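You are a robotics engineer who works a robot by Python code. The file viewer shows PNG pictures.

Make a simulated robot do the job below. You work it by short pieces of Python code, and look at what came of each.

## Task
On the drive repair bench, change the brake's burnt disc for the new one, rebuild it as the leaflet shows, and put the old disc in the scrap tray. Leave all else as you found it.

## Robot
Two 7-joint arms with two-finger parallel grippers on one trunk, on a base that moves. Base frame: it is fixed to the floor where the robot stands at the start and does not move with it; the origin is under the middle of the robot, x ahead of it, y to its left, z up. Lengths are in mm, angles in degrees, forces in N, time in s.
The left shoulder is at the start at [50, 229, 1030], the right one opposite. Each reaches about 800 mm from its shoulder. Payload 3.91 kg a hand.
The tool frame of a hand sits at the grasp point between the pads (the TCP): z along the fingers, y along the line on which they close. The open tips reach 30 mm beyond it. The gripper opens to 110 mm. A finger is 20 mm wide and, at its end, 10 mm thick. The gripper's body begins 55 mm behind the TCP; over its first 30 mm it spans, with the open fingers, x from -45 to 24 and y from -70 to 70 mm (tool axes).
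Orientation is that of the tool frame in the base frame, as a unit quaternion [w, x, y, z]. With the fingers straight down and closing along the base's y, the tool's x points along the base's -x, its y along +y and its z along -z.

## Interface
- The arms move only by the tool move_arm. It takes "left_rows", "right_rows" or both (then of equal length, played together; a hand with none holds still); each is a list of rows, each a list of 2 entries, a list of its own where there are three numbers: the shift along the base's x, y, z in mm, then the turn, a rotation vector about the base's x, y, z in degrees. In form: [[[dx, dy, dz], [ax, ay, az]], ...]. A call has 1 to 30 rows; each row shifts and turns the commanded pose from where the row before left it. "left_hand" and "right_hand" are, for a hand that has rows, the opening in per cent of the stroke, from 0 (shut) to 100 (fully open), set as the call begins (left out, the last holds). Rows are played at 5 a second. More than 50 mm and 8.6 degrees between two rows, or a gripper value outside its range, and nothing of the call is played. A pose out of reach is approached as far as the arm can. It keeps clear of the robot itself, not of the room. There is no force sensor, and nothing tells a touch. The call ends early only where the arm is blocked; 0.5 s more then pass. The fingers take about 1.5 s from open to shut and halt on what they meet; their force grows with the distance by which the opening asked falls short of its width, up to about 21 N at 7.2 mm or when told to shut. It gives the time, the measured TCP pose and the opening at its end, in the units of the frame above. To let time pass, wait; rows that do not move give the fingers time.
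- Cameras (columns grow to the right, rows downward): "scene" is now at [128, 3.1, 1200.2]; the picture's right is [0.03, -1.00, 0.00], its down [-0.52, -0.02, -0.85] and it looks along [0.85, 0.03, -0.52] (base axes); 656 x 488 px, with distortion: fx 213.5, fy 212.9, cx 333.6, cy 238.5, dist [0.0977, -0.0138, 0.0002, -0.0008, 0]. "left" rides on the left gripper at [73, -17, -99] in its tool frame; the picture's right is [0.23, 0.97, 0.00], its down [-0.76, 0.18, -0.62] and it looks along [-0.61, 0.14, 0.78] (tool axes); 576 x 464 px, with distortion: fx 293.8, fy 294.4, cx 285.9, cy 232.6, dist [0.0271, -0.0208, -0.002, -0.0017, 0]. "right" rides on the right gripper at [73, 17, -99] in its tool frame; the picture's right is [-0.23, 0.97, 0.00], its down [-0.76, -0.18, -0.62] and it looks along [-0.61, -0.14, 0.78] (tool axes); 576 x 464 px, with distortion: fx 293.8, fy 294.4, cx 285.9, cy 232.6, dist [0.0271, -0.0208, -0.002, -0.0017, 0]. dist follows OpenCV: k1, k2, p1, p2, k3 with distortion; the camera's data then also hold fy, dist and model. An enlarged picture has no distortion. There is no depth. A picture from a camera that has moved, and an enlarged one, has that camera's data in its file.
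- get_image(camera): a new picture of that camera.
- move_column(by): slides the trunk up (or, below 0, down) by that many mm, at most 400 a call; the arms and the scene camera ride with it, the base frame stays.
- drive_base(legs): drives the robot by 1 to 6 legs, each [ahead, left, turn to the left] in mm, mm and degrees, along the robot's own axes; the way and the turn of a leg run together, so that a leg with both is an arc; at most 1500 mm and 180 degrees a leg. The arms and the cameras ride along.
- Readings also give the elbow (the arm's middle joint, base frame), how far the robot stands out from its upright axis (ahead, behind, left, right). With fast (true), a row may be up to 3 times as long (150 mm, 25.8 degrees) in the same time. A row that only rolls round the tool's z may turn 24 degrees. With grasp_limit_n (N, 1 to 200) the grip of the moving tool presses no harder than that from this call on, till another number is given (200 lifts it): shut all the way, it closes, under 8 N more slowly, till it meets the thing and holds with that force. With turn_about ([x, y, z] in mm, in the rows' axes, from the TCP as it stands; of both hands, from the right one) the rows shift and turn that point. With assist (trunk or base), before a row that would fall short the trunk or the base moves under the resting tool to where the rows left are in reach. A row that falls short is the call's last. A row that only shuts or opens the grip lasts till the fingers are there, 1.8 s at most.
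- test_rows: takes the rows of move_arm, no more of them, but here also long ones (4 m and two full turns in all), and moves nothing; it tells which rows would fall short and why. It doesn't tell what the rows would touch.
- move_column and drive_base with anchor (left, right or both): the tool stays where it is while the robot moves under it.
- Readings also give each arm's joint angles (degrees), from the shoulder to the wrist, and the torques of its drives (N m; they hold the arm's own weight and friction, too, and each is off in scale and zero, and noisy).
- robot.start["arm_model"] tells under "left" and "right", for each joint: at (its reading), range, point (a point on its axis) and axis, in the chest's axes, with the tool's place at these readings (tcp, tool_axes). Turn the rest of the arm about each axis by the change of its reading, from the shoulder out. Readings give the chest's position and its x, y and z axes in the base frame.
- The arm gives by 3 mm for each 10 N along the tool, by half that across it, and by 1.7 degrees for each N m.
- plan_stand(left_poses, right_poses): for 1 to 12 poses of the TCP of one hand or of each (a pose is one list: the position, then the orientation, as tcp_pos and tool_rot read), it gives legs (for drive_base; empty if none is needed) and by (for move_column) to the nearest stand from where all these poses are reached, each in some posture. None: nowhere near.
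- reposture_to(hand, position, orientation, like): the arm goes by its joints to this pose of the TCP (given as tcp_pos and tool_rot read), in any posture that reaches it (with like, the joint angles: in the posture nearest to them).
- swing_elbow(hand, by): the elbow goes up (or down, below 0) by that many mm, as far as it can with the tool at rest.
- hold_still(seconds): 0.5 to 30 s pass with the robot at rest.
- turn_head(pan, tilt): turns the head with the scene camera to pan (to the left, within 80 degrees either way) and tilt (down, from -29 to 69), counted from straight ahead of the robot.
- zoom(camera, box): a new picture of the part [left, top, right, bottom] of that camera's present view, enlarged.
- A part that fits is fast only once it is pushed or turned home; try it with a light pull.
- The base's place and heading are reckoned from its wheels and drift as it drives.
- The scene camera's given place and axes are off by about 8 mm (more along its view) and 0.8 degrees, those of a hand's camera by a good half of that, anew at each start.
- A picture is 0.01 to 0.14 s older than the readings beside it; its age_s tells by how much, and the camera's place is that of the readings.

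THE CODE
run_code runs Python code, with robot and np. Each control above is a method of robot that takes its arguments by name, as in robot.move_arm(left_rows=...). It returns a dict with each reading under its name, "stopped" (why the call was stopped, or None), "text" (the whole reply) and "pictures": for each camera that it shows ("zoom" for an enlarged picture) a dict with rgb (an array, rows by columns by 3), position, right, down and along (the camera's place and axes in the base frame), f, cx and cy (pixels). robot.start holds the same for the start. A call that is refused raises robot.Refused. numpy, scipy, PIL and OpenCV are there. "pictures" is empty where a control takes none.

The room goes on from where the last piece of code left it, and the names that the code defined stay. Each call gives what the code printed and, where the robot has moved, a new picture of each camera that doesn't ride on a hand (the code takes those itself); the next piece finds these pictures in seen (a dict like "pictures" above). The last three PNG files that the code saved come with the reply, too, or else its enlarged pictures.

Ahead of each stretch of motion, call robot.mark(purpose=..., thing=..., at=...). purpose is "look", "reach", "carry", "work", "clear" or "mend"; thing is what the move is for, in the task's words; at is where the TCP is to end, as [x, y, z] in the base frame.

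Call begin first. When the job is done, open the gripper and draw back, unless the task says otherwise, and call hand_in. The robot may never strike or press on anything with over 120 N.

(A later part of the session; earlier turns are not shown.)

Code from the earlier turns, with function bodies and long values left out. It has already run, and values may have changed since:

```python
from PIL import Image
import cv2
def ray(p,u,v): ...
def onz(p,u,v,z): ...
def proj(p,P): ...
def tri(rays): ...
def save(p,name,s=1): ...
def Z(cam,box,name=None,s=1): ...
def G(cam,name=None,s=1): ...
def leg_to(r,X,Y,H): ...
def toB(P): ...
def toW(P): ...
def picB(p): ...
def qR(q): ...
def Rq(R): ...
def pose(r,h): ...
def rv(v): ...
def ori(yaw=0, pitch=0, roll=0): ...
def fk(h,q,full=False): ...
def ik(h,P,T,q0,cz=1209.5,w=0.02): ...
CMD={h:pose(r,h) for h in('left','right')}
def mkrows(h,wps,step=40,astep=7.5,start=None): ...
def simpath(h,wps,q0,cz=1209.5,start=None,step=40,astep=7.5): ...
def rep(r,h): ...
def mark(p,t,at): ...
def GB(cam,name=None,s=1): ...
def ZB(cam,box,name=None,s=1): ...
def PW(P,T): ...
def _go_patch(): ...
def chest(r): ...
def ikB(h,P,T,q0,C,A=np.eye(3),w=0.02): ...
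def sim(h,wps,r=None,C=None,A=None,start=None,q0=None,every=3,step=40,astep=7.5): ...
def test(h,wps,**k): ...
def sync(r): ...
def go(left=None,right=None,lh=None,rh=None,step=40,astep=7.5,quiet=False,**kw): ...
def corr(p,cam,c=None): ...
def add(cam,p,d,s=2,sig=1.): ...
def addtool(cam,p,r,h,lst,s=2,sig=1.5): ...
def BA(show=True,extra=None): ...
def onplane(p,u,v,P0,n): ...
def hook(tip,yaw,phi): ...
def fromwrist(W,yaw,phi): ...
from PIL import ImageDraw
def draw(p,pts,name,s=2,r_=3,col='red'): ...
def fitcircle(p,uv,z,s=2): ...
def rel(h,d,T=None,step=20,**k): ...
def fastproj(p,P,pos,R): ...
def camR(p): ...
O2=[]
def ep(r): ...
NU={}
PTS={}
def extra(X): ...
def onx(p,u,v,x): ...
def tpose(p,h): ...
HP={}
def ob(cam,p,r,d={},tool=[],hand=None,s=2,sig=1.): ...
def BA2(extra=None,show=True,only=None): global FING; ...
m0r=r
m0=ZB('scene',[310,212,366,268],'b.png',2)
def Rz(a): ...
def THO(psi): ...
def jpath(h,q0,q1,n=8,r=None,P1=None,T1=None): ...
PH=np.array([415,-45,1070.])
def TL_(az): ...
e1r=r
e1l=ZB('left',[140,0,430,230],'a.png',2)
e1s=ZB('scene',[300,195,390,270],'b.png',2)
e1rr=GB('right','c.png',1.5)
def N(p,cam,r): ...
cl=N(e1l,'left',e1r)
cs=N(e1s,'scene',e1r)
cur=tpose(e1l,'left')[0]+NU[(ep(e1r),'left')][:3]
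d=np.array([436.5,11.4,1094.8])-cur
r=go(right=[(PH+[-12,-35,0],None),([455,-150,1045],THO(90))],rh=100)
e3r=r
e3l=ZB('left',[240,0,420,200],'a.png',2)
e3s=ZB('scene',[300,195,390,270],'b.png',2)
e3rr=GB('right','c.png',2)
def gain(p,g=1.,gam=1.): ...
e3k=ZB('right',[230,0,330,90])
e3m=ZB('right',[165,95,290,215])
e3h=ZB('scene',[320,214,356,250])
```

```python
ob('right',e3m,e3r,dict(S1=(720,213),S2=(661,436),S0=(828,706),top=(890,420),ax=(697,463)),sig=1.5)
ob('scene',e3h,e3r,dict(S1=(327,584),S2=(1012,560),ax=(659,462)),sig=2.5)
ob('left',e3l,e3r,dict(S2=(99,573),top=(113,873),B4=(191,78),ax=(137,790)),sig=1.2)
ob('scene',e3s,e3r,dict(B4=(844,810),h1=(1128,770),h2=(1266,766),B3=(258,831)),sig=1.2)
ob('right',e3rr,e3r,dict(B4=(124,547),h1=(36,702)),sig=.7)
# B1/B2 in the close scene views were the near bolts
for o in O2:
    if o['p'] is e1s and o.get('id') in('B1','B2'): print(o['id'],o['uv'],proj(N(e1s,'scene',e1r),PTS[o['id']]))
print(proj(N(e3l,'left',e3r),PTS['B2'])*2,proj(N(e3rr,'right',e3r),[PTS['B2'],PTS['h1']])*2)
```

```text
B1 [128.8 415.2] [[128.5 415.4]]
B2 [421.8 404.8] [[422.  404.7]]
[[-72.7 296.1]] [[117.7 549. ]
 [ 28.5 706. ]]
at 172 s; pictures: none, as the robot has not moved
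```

```python
for o in O2:
    if o['p'] is e3s or o['p'] is e3rr:
        if o.get('id')=='B4': o['id']='B2'
        if o.get('id')=='B3': o['id']='B1'
O2[:]=[o for o in O2 if not(o['e']==139.1 and o['cam']=='scene' and o.get('t')==(1,1,55.0)) and not(o['e']==168.6 and o['cam']=='left' and o.get('t')==(-1,1,13.65))]
BA2(extra,only=['S0','S1','S2','ax','top','hub','G','h1','h2','h3'])
def R2(p,u,v): return ray(p,(u-.5)/2,(v-.5)/2)
ck=N(e3k,'right',e3r);cs=N(e3s,'scene',e3r);cl=N(e3l,'left',e3r)
tip,err=tri([R2(ck,240,323),R2(cs,895,735)]);print(tip,err)
def plane2(p,a,b):
    o,d1=R2(p,*a);_,d2=R2(p,*b);n=np.cross(d1,d2);return o,n/np.linalg.norm(n)
def line2(pl1,pl2):
    d=np.cross(pl1[1],pl2[1]);return d/np.linalg.norm(d)
ds=line2(plane2(ck,(240,323),(590,247)),plane2(cs,(895,735),(913,630)));print('short dir',np.array2string(ds,precision=3))
dl=line2(plane2(cl,(392,830),(560,230)),plane2(cs,(640,411),(870,560)));print('long dir',np.array2string(dl,precision=3))
PL,TLm=tpose(e3l,'left');PL=PL+NU[(ep(e3r),'left')][:3]
KL=TLm.T@(tip-PL);print('tip in tool',np.array2string(KL,precision=2),np.array2string(TLm.T@ds,precision=3),np.array2string(TLm.T@dl,precision=3))
print(proj(cl,tip)*2)
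```

```text
scene [-1.12  2.64 -9.68 -0.5  -0.2   0.28]
left [ 0.33  1.05 -4.06  0.1  -0.2  -0.5 ]
right [ 1.5  -0.31 -4.44 -0.08 -0.54 -0.2 ]
fing [ 9.63  0.95 29.74] rms 0.39
S0 [ 519.7   15.7 1002.9]
S1 [ 463.5   45.7 1002.9]
S2 [ 465.9  -18.2 1003. ]
ax [482.9  14.2 997.4]
top [ 483.1   14.5 1022. ]
hub [ 483.    14.9 1023.8]
G [ 482.9   15.1 1033.3]
h1 [ 533.9 -133.   821.6]
h2 [ 535.2 -169.   821.5]
h3 [ 537.1 -205.   821. ]
(168.6, 'left') [-0.58 -0.66 -0.44 -0.02  0.04 -0.02]
(168.6, 'right') [ 0.48 -0.24  0.23 -0.   -0.01 -0.01]
(168.6, 'scene') [ 0.07 -0.05  0.19 -0.01  0.   -0.  ]
(172.5, 'left') [ 0.36  1.23  0.5   0.04 -0.02  0.02]
(172.5, 'right') [-0.78 -0.02 -0.8  -0.05 -0.01  0.04]
(172.5, 'scene') [ 0.04 -0.08  0.05 -0.   -0.   -0.01]
[ 388.8  -37.9 1038.2] [np.float64(0.8175330652999814), np.float64(0.8175330653001016)]
short dir [-0.059  0.014 -0.998]
long dir [-0.676 -0.737  0.003]
tip in tool [69.12  2.77 56.19] [0.029 0.057 0.998] [ 1.     0.001 -0.002]
[[571.2 120.5]]
at 172 s; pictures: none, as the robot has not moved
```

```python
KL=np.array([69.1,2.2,56.2]);KR=rv([-3.4,0.3,0]);print(KR[:,2]*100)
def keypose(tip,th):
    T=TL_(th+180)@KR.T;return (np.array(tip,float)-T@KL,T)
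S={k:PTS[k].copy() for k in('S0','S1','S2')}
def rect(p,center,ex,ey,half,ppm=25):
    # resample the picture on a plane through center with axes ex (right), ey (up)
    hx,hy=(half,half) if np.isscalar(half) else half
    xs=np.arange(-hx*ppm,hx*ppm+1)/ppm;ys=np.arange(hy*ppm,-hy*ppm-1,-1)/ppm;Xg,Yg=np.meshgrid(xs,ys)
    Q=np.array(center)+Xg.reshape(-1,1)*ex+Yg.reshape(-1,1)*ey
    uv=fastproj(p,Q,p['position'],camR(p)).astype(np.float32).reshape(len(ys),len(xs),2)
    return cv2.remap(p['rgb'],uv[...,0],uv[...,1],cv2.INTER_CUBIC)
def zoomat(cam,P,halfmm,minpx=None):
    g=corr(GB(cam),cam);u,v=proj(g,P)[0];d=np.linalg.norm(np.array(P)-g['position'])
    hw=max(halfmm*g['f']/d*1.35,(g['rgb'].shape[1]/12 if minpx is None else minpx));hh=hw*g['rgb'].shape[0]/g['rgb'].shape[1]
    W,H=g['rgb'].shape[1],g['rgb'].shape[0]
    u=np.clip(u,hw,W-hw);v=np.clip(v,hh,H-hh)
    return ZB(cam,[int(u-hw),int(v-hh),int(u+hw),int(v+hh)])
def view(cam,P,half=12,ppm=25,g=1.5,gam=.6,grid=True,top=False):
    raw=zoomat(cam,P,np.max(half));p=corr(raw,cam);p.pop('_R',None);P=np.array(P,float)
    d=P-p['position'];d/=np.linalg.norm(d)
    if top: ex=np.array([0,-1.,0]);ey=np.array([1.,0,0])
    else:
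        ex=np.cross(d,[0,0,1.]);ex/=np.linalg.norm(ex);ey=np.cross(ex,d)
    im=rect(p,P,ex,ey,half,ppm);im=(np.clip(im/255.*g,0,1)**gam*255).astype(np.uint8)
    I=Image.fromarray(im)
    if grid:
        D=ImageDraw.Draw(I);W,H=I.size
        hx,hy=(half,half) if np.isscalar(half) else half
        for k in range(-int(hx),int(hx)+1):
            x=W//2+k*ppm;L=14 if k%5==0 else 6;D.line([x,0,x,L],fill='yellow');D.line([x,H-L,x,H],fill='yellow')
        for k in range(-int(hy),int(hy)+1):
            y=H//2+k*ppm;L=14 if k%5==0 else 6;D.line([0,y,L,y],fill='yellow');D.line([W-L,y,W,y],fill='yellow')
    return dict(I=I,P=P,ex=ex,ey=ey,d=d,ppm=ppm,pos=p['position'],raw=raw,cam=cam)
def sheet(vs,name):
    W=sum(v['I'].width for v in vs);H=max(v['I'].height for v in vs);I=Image.new('RGB',(W,H));x=0
    for v in vs: I.paste(v['I'],(x,0));v['x0']=x;x+=v['I'].width
    I.save(name)
def vray(v,u,w):
    W,H=v['I'].size;Q=v['P']+v['ex']*(u-v.get('x0',0)-(W-1)/2)/v['ppm']-v['ey']*(w-(H-1)/2)/v['ppm'];d=Q-v['pos'];return v['pos'],d/np.linalg.norm(d)
mark('reach','front left screw',keypose(S['S1'],62.5)[0])
w=[keypose(S['S1']+[-15,-15,34],58),keypose(S['S1']+[0,0,16],62.5),keypose(S['S1']+[0,0,3],62.5)+(8,)]
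r=go(left=w,step=30)
V=[view('right',S['S1']+[0,0,3],(10,14)),view('scene',S['S1']+[0,0,3],(10,14)),view('left',S['S1'],(10,14),top=True)];sheet(V,'a.png')
for v in V: print(v['ex'],v['d'])
```

```text
[ 0.5  5.9 99.8]
left P [ 494.   106.2 1062.3] err [-0.3 -1.1 -0.2] rot [-0.  -0.3 -0.1] gap 4.1 q [ 85.  27. -86.  94. -97.  90. -51.]
[ 1.  -0.3  0. ] [ 0.3  0.9 -0.2]
[ 0.1 -1.   0. ] [ 0.6  0.  -0.8]
[ 0. -1.  0.] [-0.   0.1 -1. ]
at 174 s; pictures: scene, a.png
```

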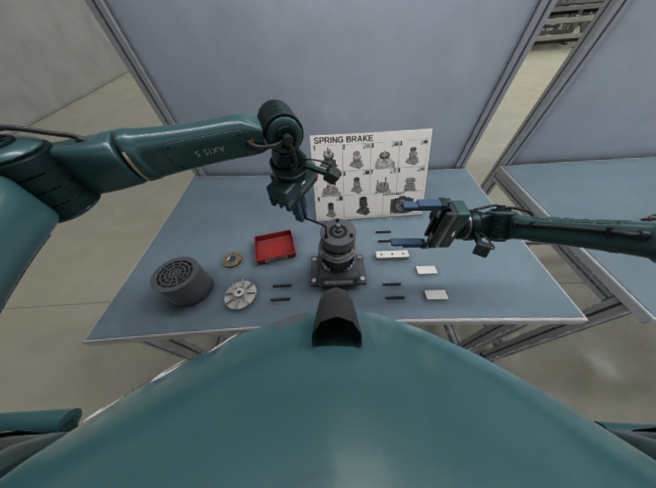

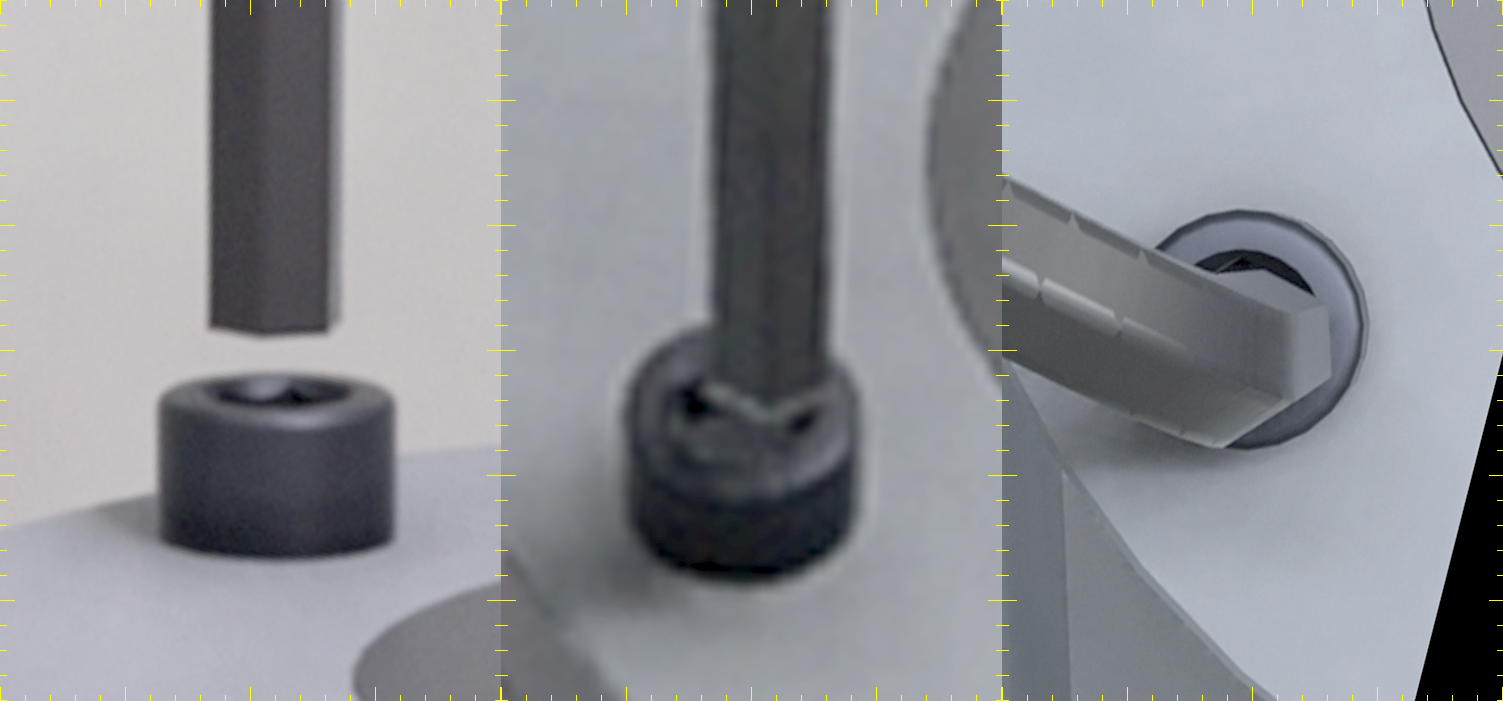

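```python
def lat(V,a,b):
    # a,b: (moving_x, target_x) px in the first two views -> xy shift
    M=np.array([V[0]['ex'][:2],V[1]['ex'][:2]]);return np.r_[np.linalg.solve(M,[(a[1]-a[0])/V[0]['ppm'],(b[1]-b[0])/V[1]['ppm']]),0]
def look3(P,name='a.png',half=(10,14),cams=('right','scene','left')):
    V=[view(c,np.array(P)+([0,0,3] if i<2 else [0,0,0]),half,top=(i==2)) for i,c in enumerate(cams)];sheet(V,name);return V
d=lat(V,(275,277),(771,743));print(d)
r=rel('left',d+[0,0,-2.2],step=5)
V=look3(S['S1'])
```

```text
[0.4 1.1 0. ]
left P [ 492.9  106.2 1060.8] err [-1.8 -2.2  0.5] rot [-0.  -0.3 -0.1] gap 4.1 q [ 85.  28. -86.  94. -97.  90. -51.]
at 174 s; pictures: scene, a.png
```

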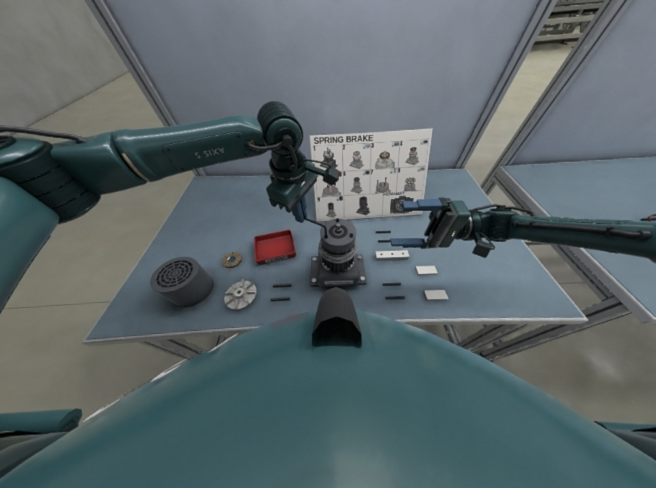

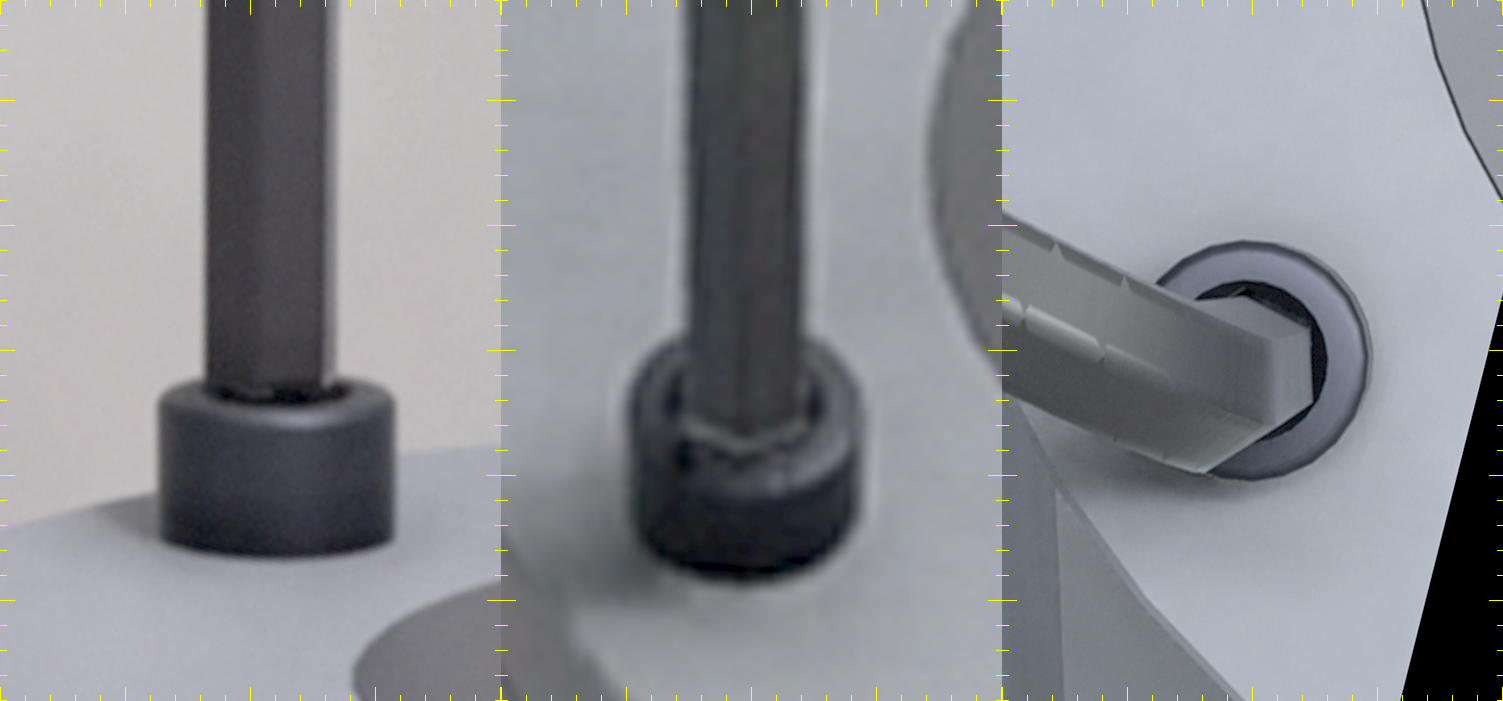

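```python
r=rel('left',[0.25,0,-4.0],step=2)
print(r['left_joint torques'])
V=look3(S['S1'],half=(10,24))
```

```text
left P [ 494.3  108.6 1058.3] err [-0.6  0.2  2. ] rot [-0.  -0.3 -0.1] gap 4.1 q [ 84.  28. -86.  94. -98.  89. -52.]
[16.14, 1.45, 5.36, 0.71, 0.02, -0.22, 0.13]
at 175 s; pictures: scene, a.png
```

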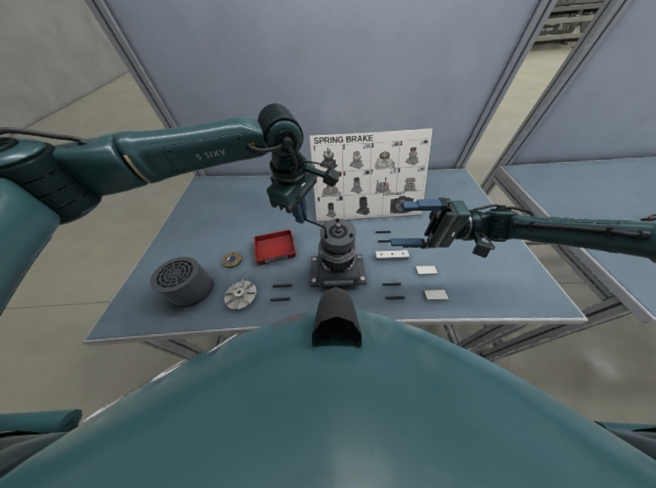

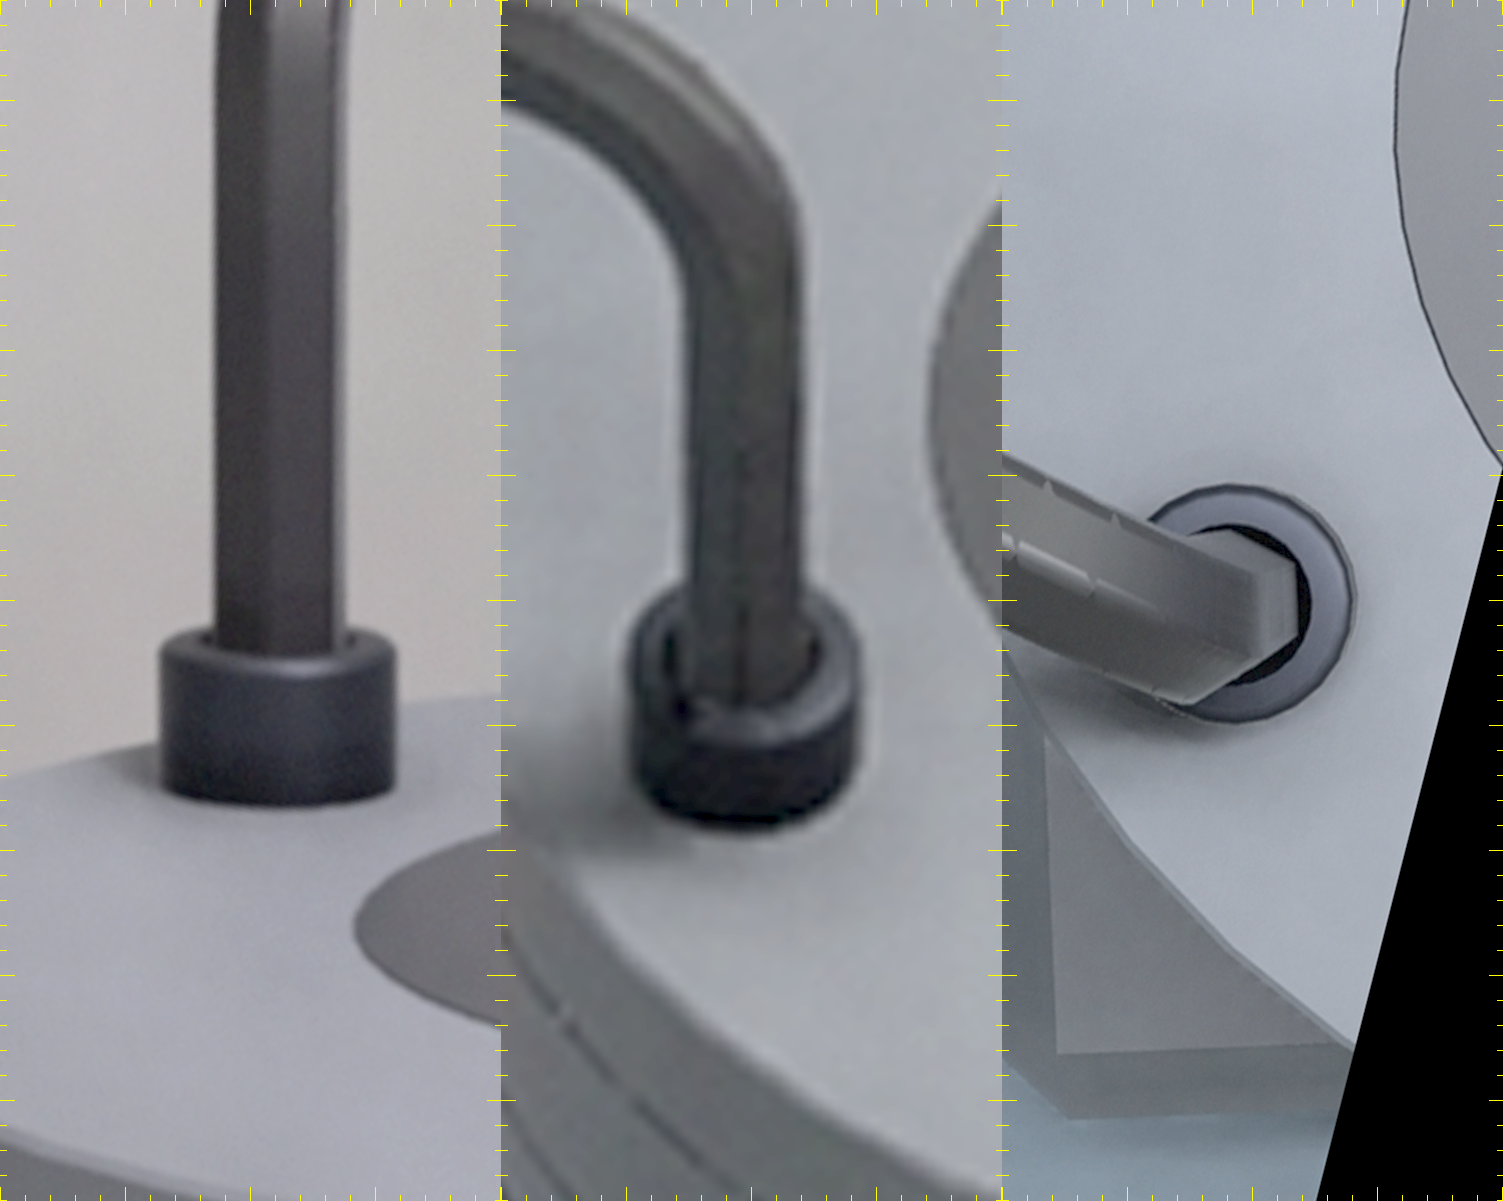

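```python
def ctip(): return CMD['left'][0]+CMD['left'][1]@KL
def swing(dth,dz=0,per=5,h='left',piv=None):
    c=ctip() if piv is None else piv;P,T=CMD[h];n=int(np.ceil(abs(dth)/per));w=[]
    for i in range(1,n+1):
        R=Rz(dth*i/n);w.append((c+R@(P-c)+[0,0,dz*i/n],R@T))
    r=go(**{h:w},astep=8.5);print(' torq',r[h+'_joint torques']);return r
print(ctip()-S['S1'])
mark('work','front left screw',keypose(S['S1'],82)[0])
r=rel('left',[0,0,-0.3],quiet=True)
r=swing(20,per=4)
V=look3(S['S1'],half=(10,24))
```

```text
[ 0.7  1.1 -3.2]
left P [ 470.2  113.7 1056. ] err [-1.8 -1.6 -0. ] rot [ 0.3 -0.2 -0.2] gap 4.1 q [ 84.  30. -86. 100. -98.  91. -28.]
 torq [15.5, 0.86, 5.23, 0.25, 0.14, -0.07, 0.08]
at 177 s; pictures: scene, a.png
```

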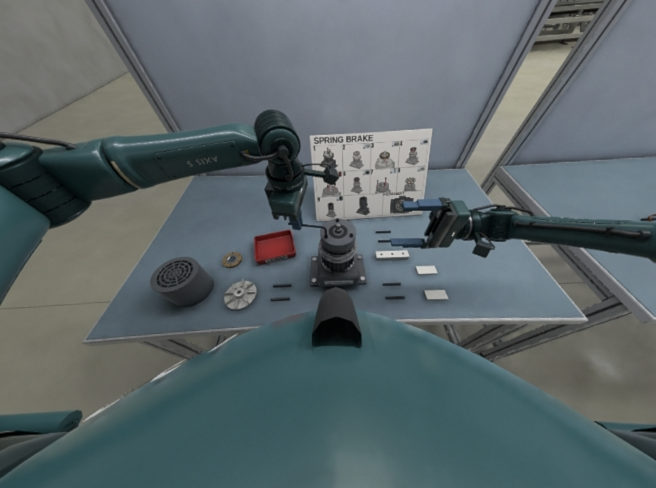

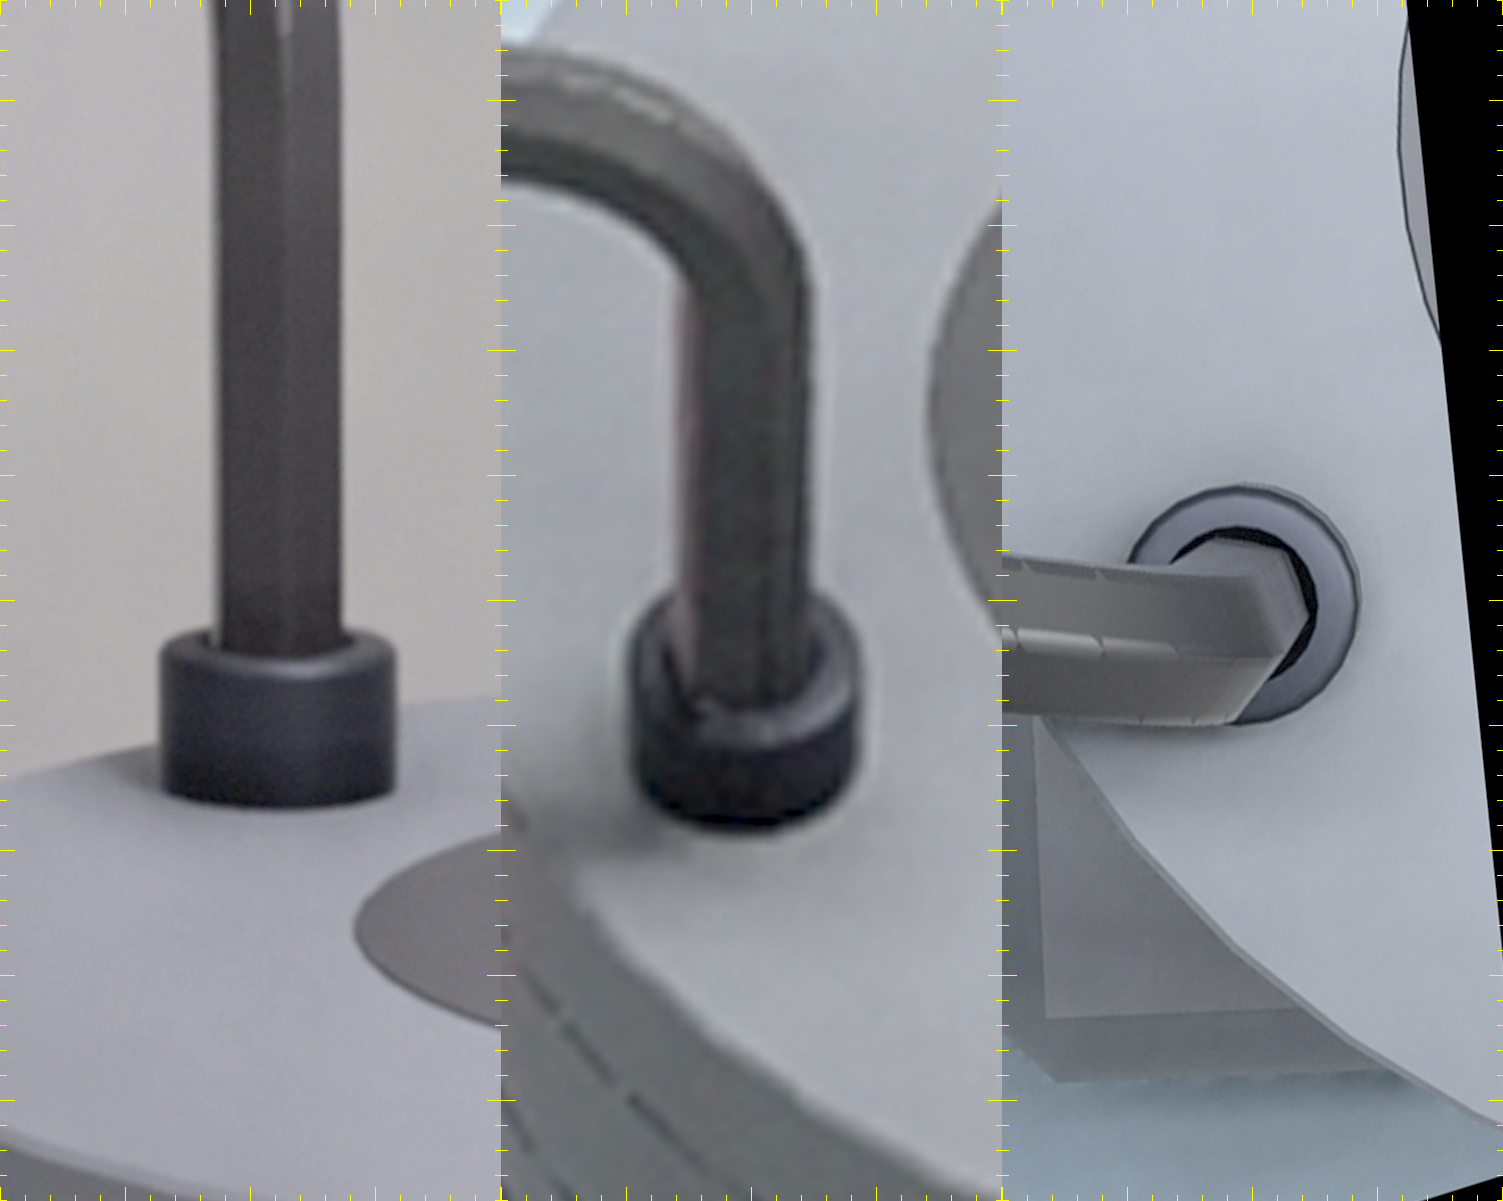

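```python
r=swing(30,dz=0.05,per=6)
r=swing(40,dz=0.1,per=8)
V=look3(S['S1'],half=(10,24))
```

```text
left P [ 435.4  109.3 1057.5] err [-1.4 -0.8  1.4] rot [0.1 0.2 0.1] gap 4.1 q [ 82.  30. -85. 107. -99.  94.   9.]
 torq [14.43, 0.25, 5.45, 1.24, 0.05, -0.12, 0.14]
left P [ 401.6   76.5 1056.4] err [-1.  -1.2  0.2] rot [0.3 0.2 0.3] gap 4.0 q [ 81.  24. -84. 109. -99.  98.  57.]
 torq [14.5, 1.13, 5.49, 0.78, -0.14, -0.22, 0.03]
at 180 s; pictures: scene, a.png
```

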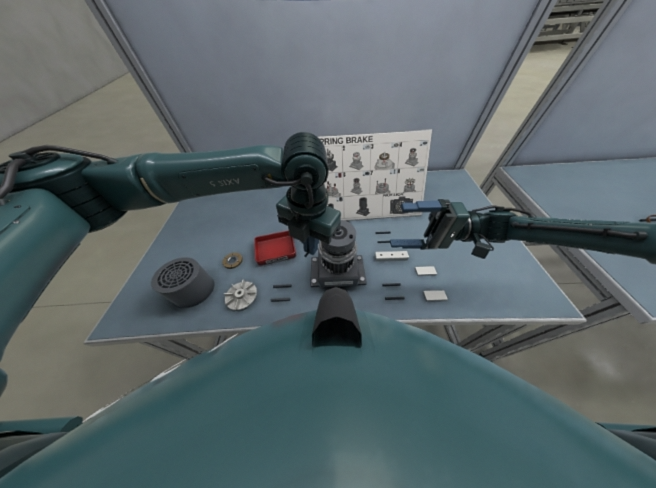

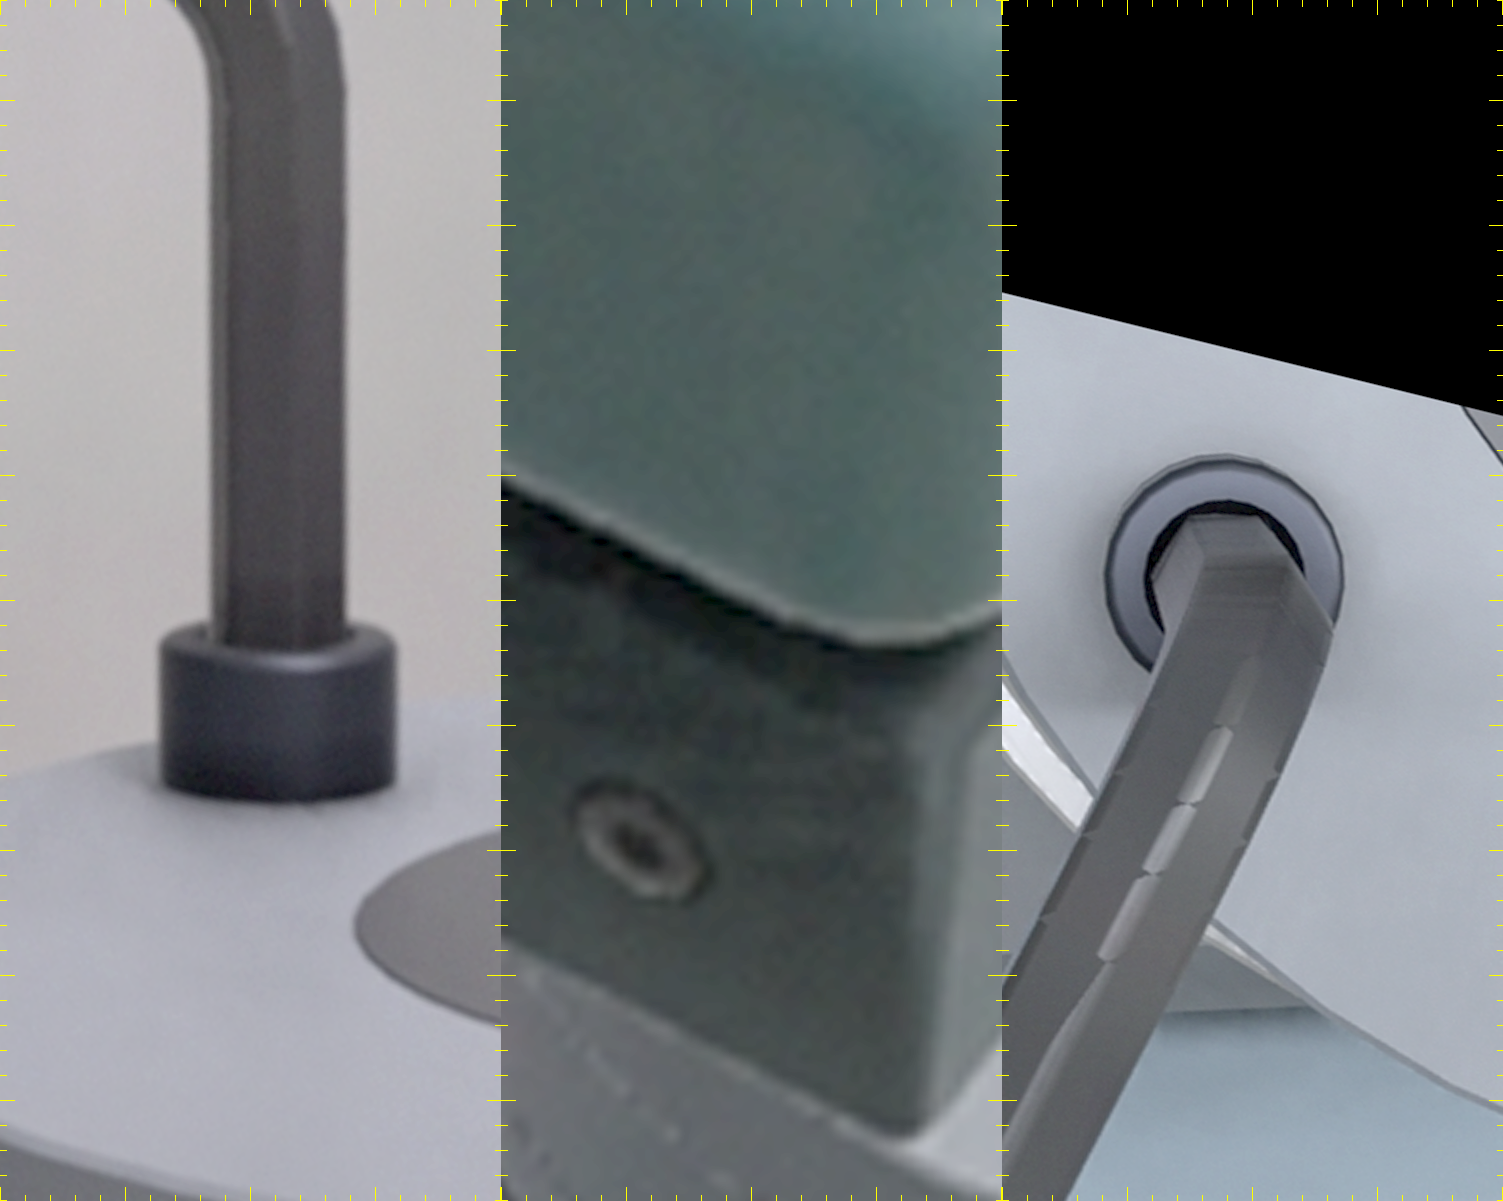

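```python
OFF=np.array([0.7,1.1,-0.3])
mark('reach','front right screw',keypose(S['S2'],62.5)[0])
c=ctip()
w=[keypose(c+[0,0,12],152.5)+(6,),keypose(S['S2']+OFF+[-4,10,14],75),keypose(S['S2']+OFF+[0,0,8],62.5),keypose(S['S2']+OFF+[0,0,1.5],62.5)+(4,)]
r=go(left=w,step=30)
V=look3(S['S2'])
```

```text
left P [ 496.8   42.8 1062. ] err [-0.6 -1.7  1.2] rot [ 0.4 -0.  -0.1] gap 4.1 q [ 84.  16. -86.  86. -98.  90. -48.]
at 184 s; pictures: scene, a.png
```

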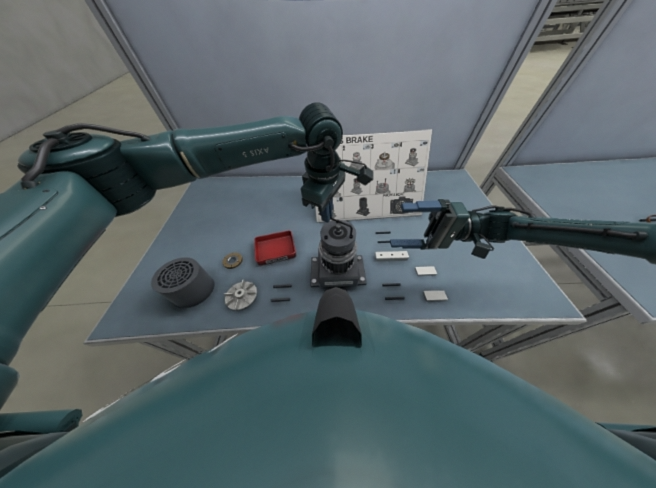

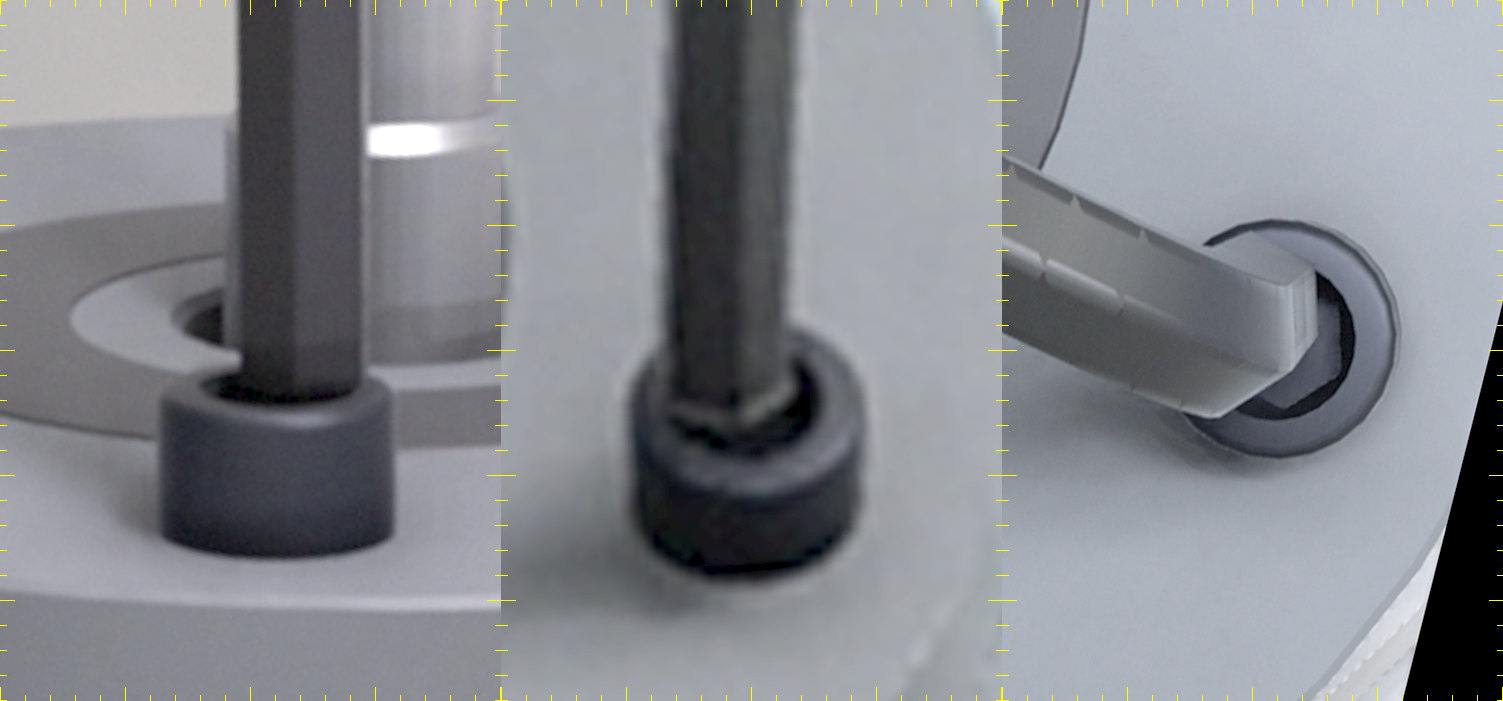

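```python
d=lat(V,(306,277),(725,747));print(d)
P0=CMD['left'][0].copy()
r=go(left=[(P0+d,None),(P0+d+[0,0,-4.3],None,2)]);print(r['left_joint torques'])
V=look3(S['S2'])
```

```text
[-1.5 -0.7  0. ]
left P [ 496.3   42.7 1058.3] err [ 0.5 -1.1  1.8] rot [ 0.3 -0.3 -0.1] gap 4.0 q [ 84.  16. -86.  87. -99.  90. -48.]
[15.72, 0.48, 4.94, 0.62, 0.09, -0.23, 0.02]
at 185 s; pictures: scene, a.png
```

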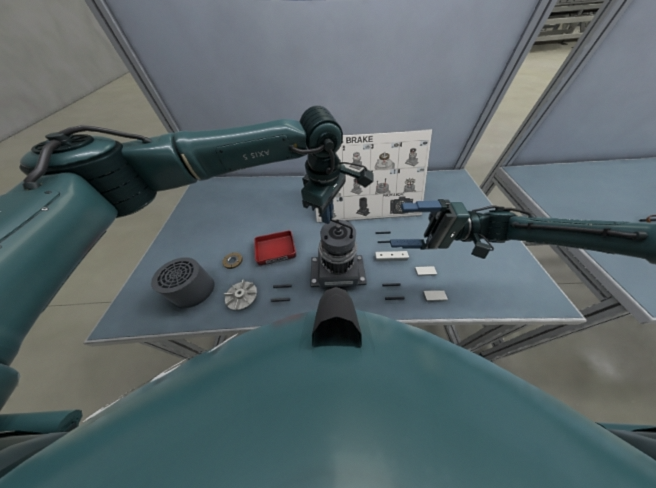

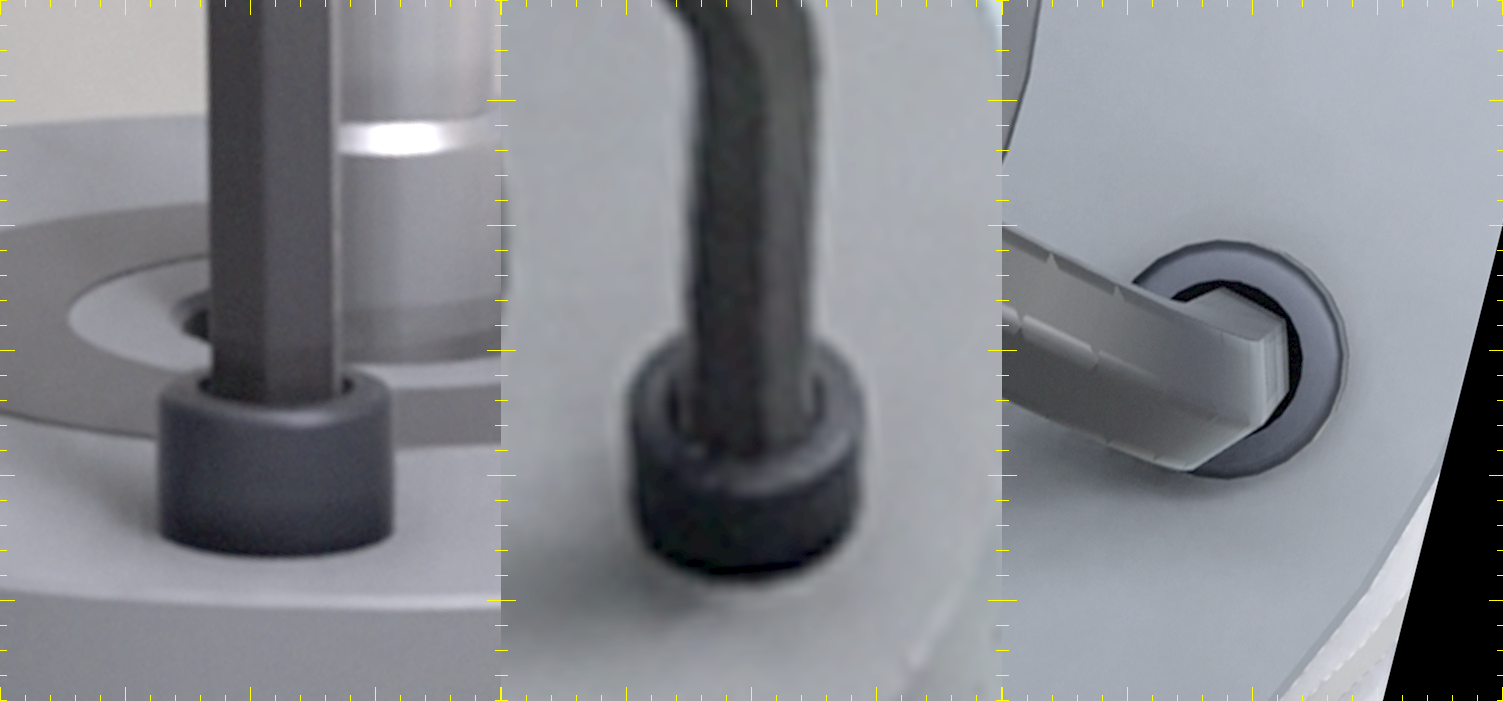

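```python
mark('work','front right screw',keypose(S['S2'],122)[0])
print(ctip()-S['S2'])
VV=[]
for i in range(3):
    r=swing(5,per=5)
    VV.append(view('left',S['S2'],(10,10),top=True))
sheet(VV,'b.png')
r=swing(45,dz=0.1,per=8)
V=look3(S['S2'])
```

```text
[-0.8  0.4 -3.1]
left P [ 490.    44.9 1057.1] err [-0.3 -1.4  0.6] rot [ 0.2 -0.1 -0.1] gap 4.0 q [ 84.  17. -86.  88. -99.  90. -42.]
 torq [15.44, 0.36, 5.11, 1.29, 0.25, -0.29, 0.18]
left P [ 485.3   47.8 1058.3] err [ 0.6 -0.4  1.8] rot [ 0.2 -0.1  0. ] gap 4.1 q [ 84.  18. -86.  90. -99.  91. -36.]
 torq [15.92, -0.22, 5.5, 0.9, 0.51, -0.16, 0.07]
left P [ 479.6   48.4 1059.1] err [ 0.7 -1.2  2.6] rot [ 0.4 -0.   0.1] gap 4.1 q [ 84.  18. -86.  91. -99.  91. -30.]
 torq [15.92, 0.05, 5.72, 0.97, 0.42, -0.45, 0.19]
left P [ 427.4   38.  1057.9] err [ 0.2 -1.6  1.3] rot [ 0.   0.1 -0.2] gap 4.0 q [  82.   17.  -85.  101. -100.   96.   25.]
 torq [14.81, 0.53, 5.06, 1.44, 0.21, -0.1, 0.05]
at 188 s; pictures: scene, b.png, a.png
```

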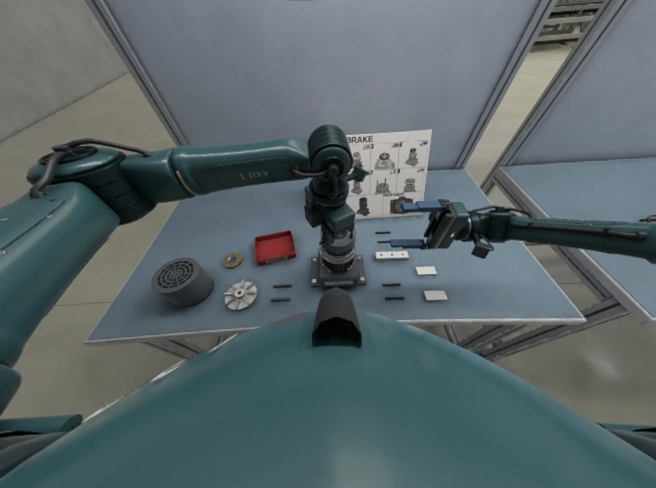

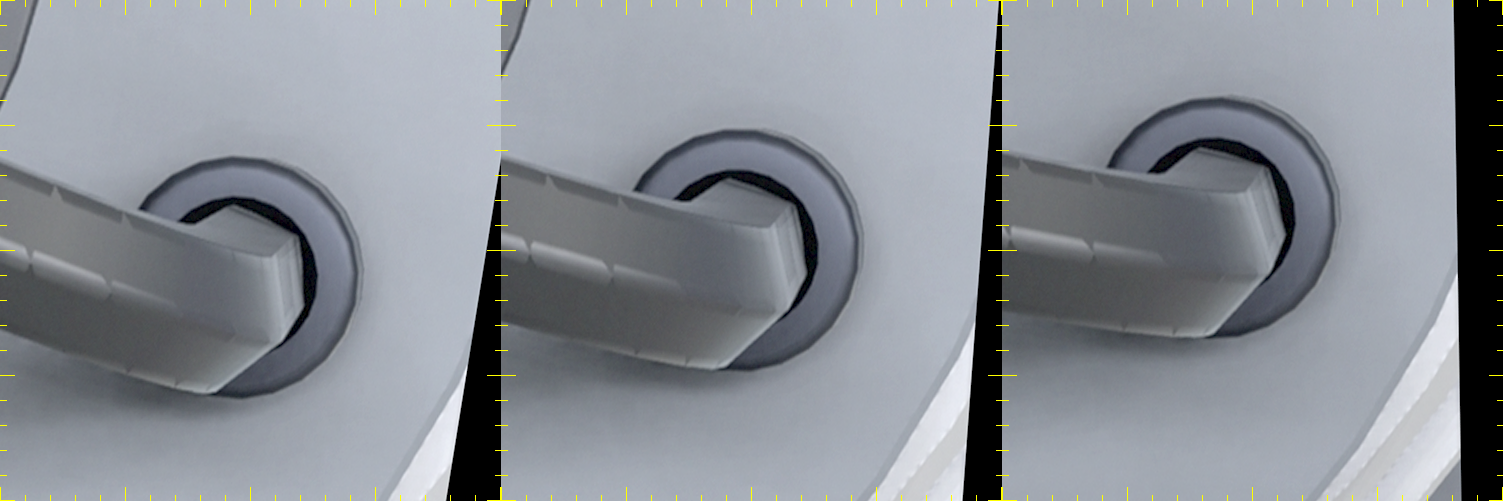

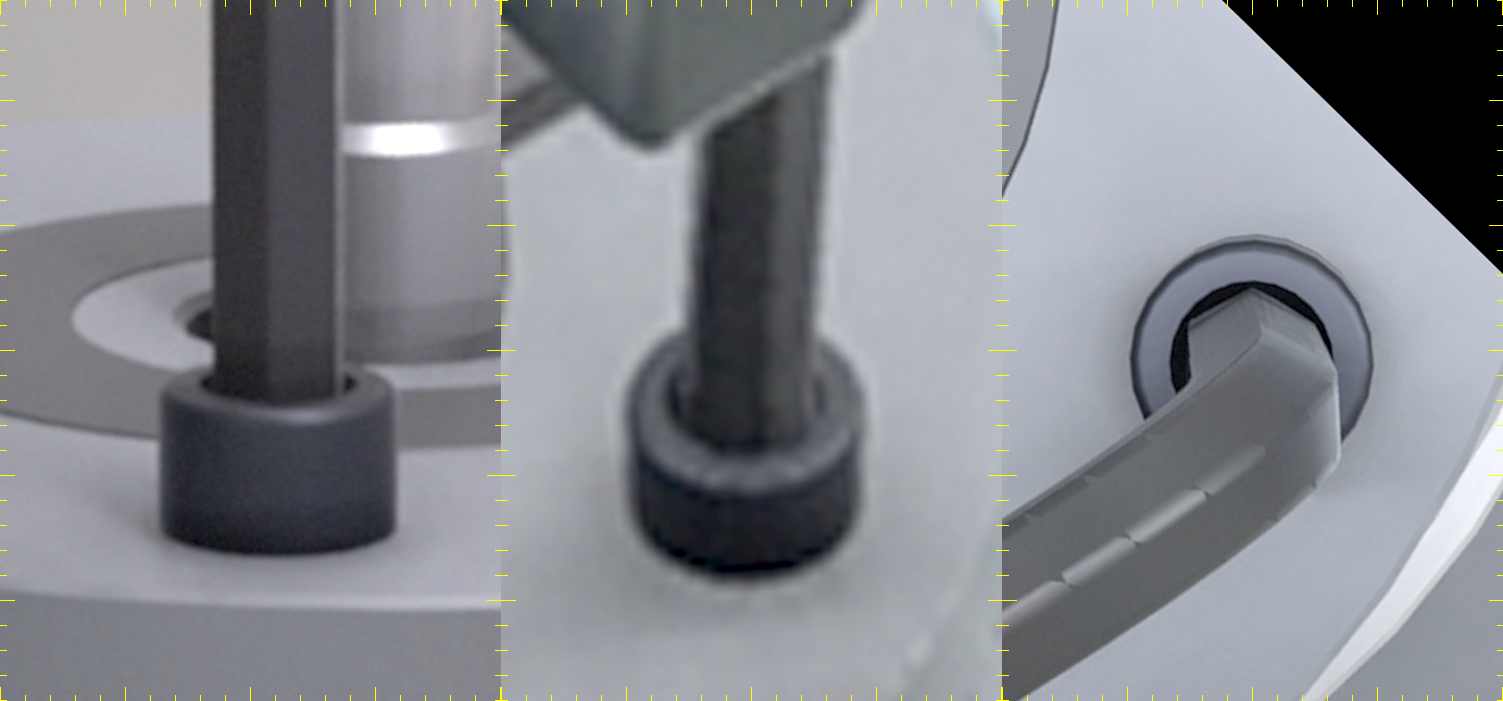

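```python
mark('reach','back screw',keypose(S['S0'],122.5)[0])
c=ctip();OFF=np.array([-0.5,0.6,0.2])
w=[keypose(c+[0,0,10],122.5)+(5,),keypose([500,-14,1013],122.5),keypose(S['S0']+OFF+[0,0,8],122.5),keypose(S['S0']+OFF+[0,0,1.5],122.5)+(4,)]
r=go(left=w,step=25)
V=look3(S['S0'])
```

```text
left P [ 481.7   73.1 1060.5] err [ 0.5 -0.6 -0.7] rot [ 0.   0.1 -0.2] gap 4.0 q [  83.   20.  -84.   92. -100.   95.   13.]
at 190 s; pictures: scene, a.png
```

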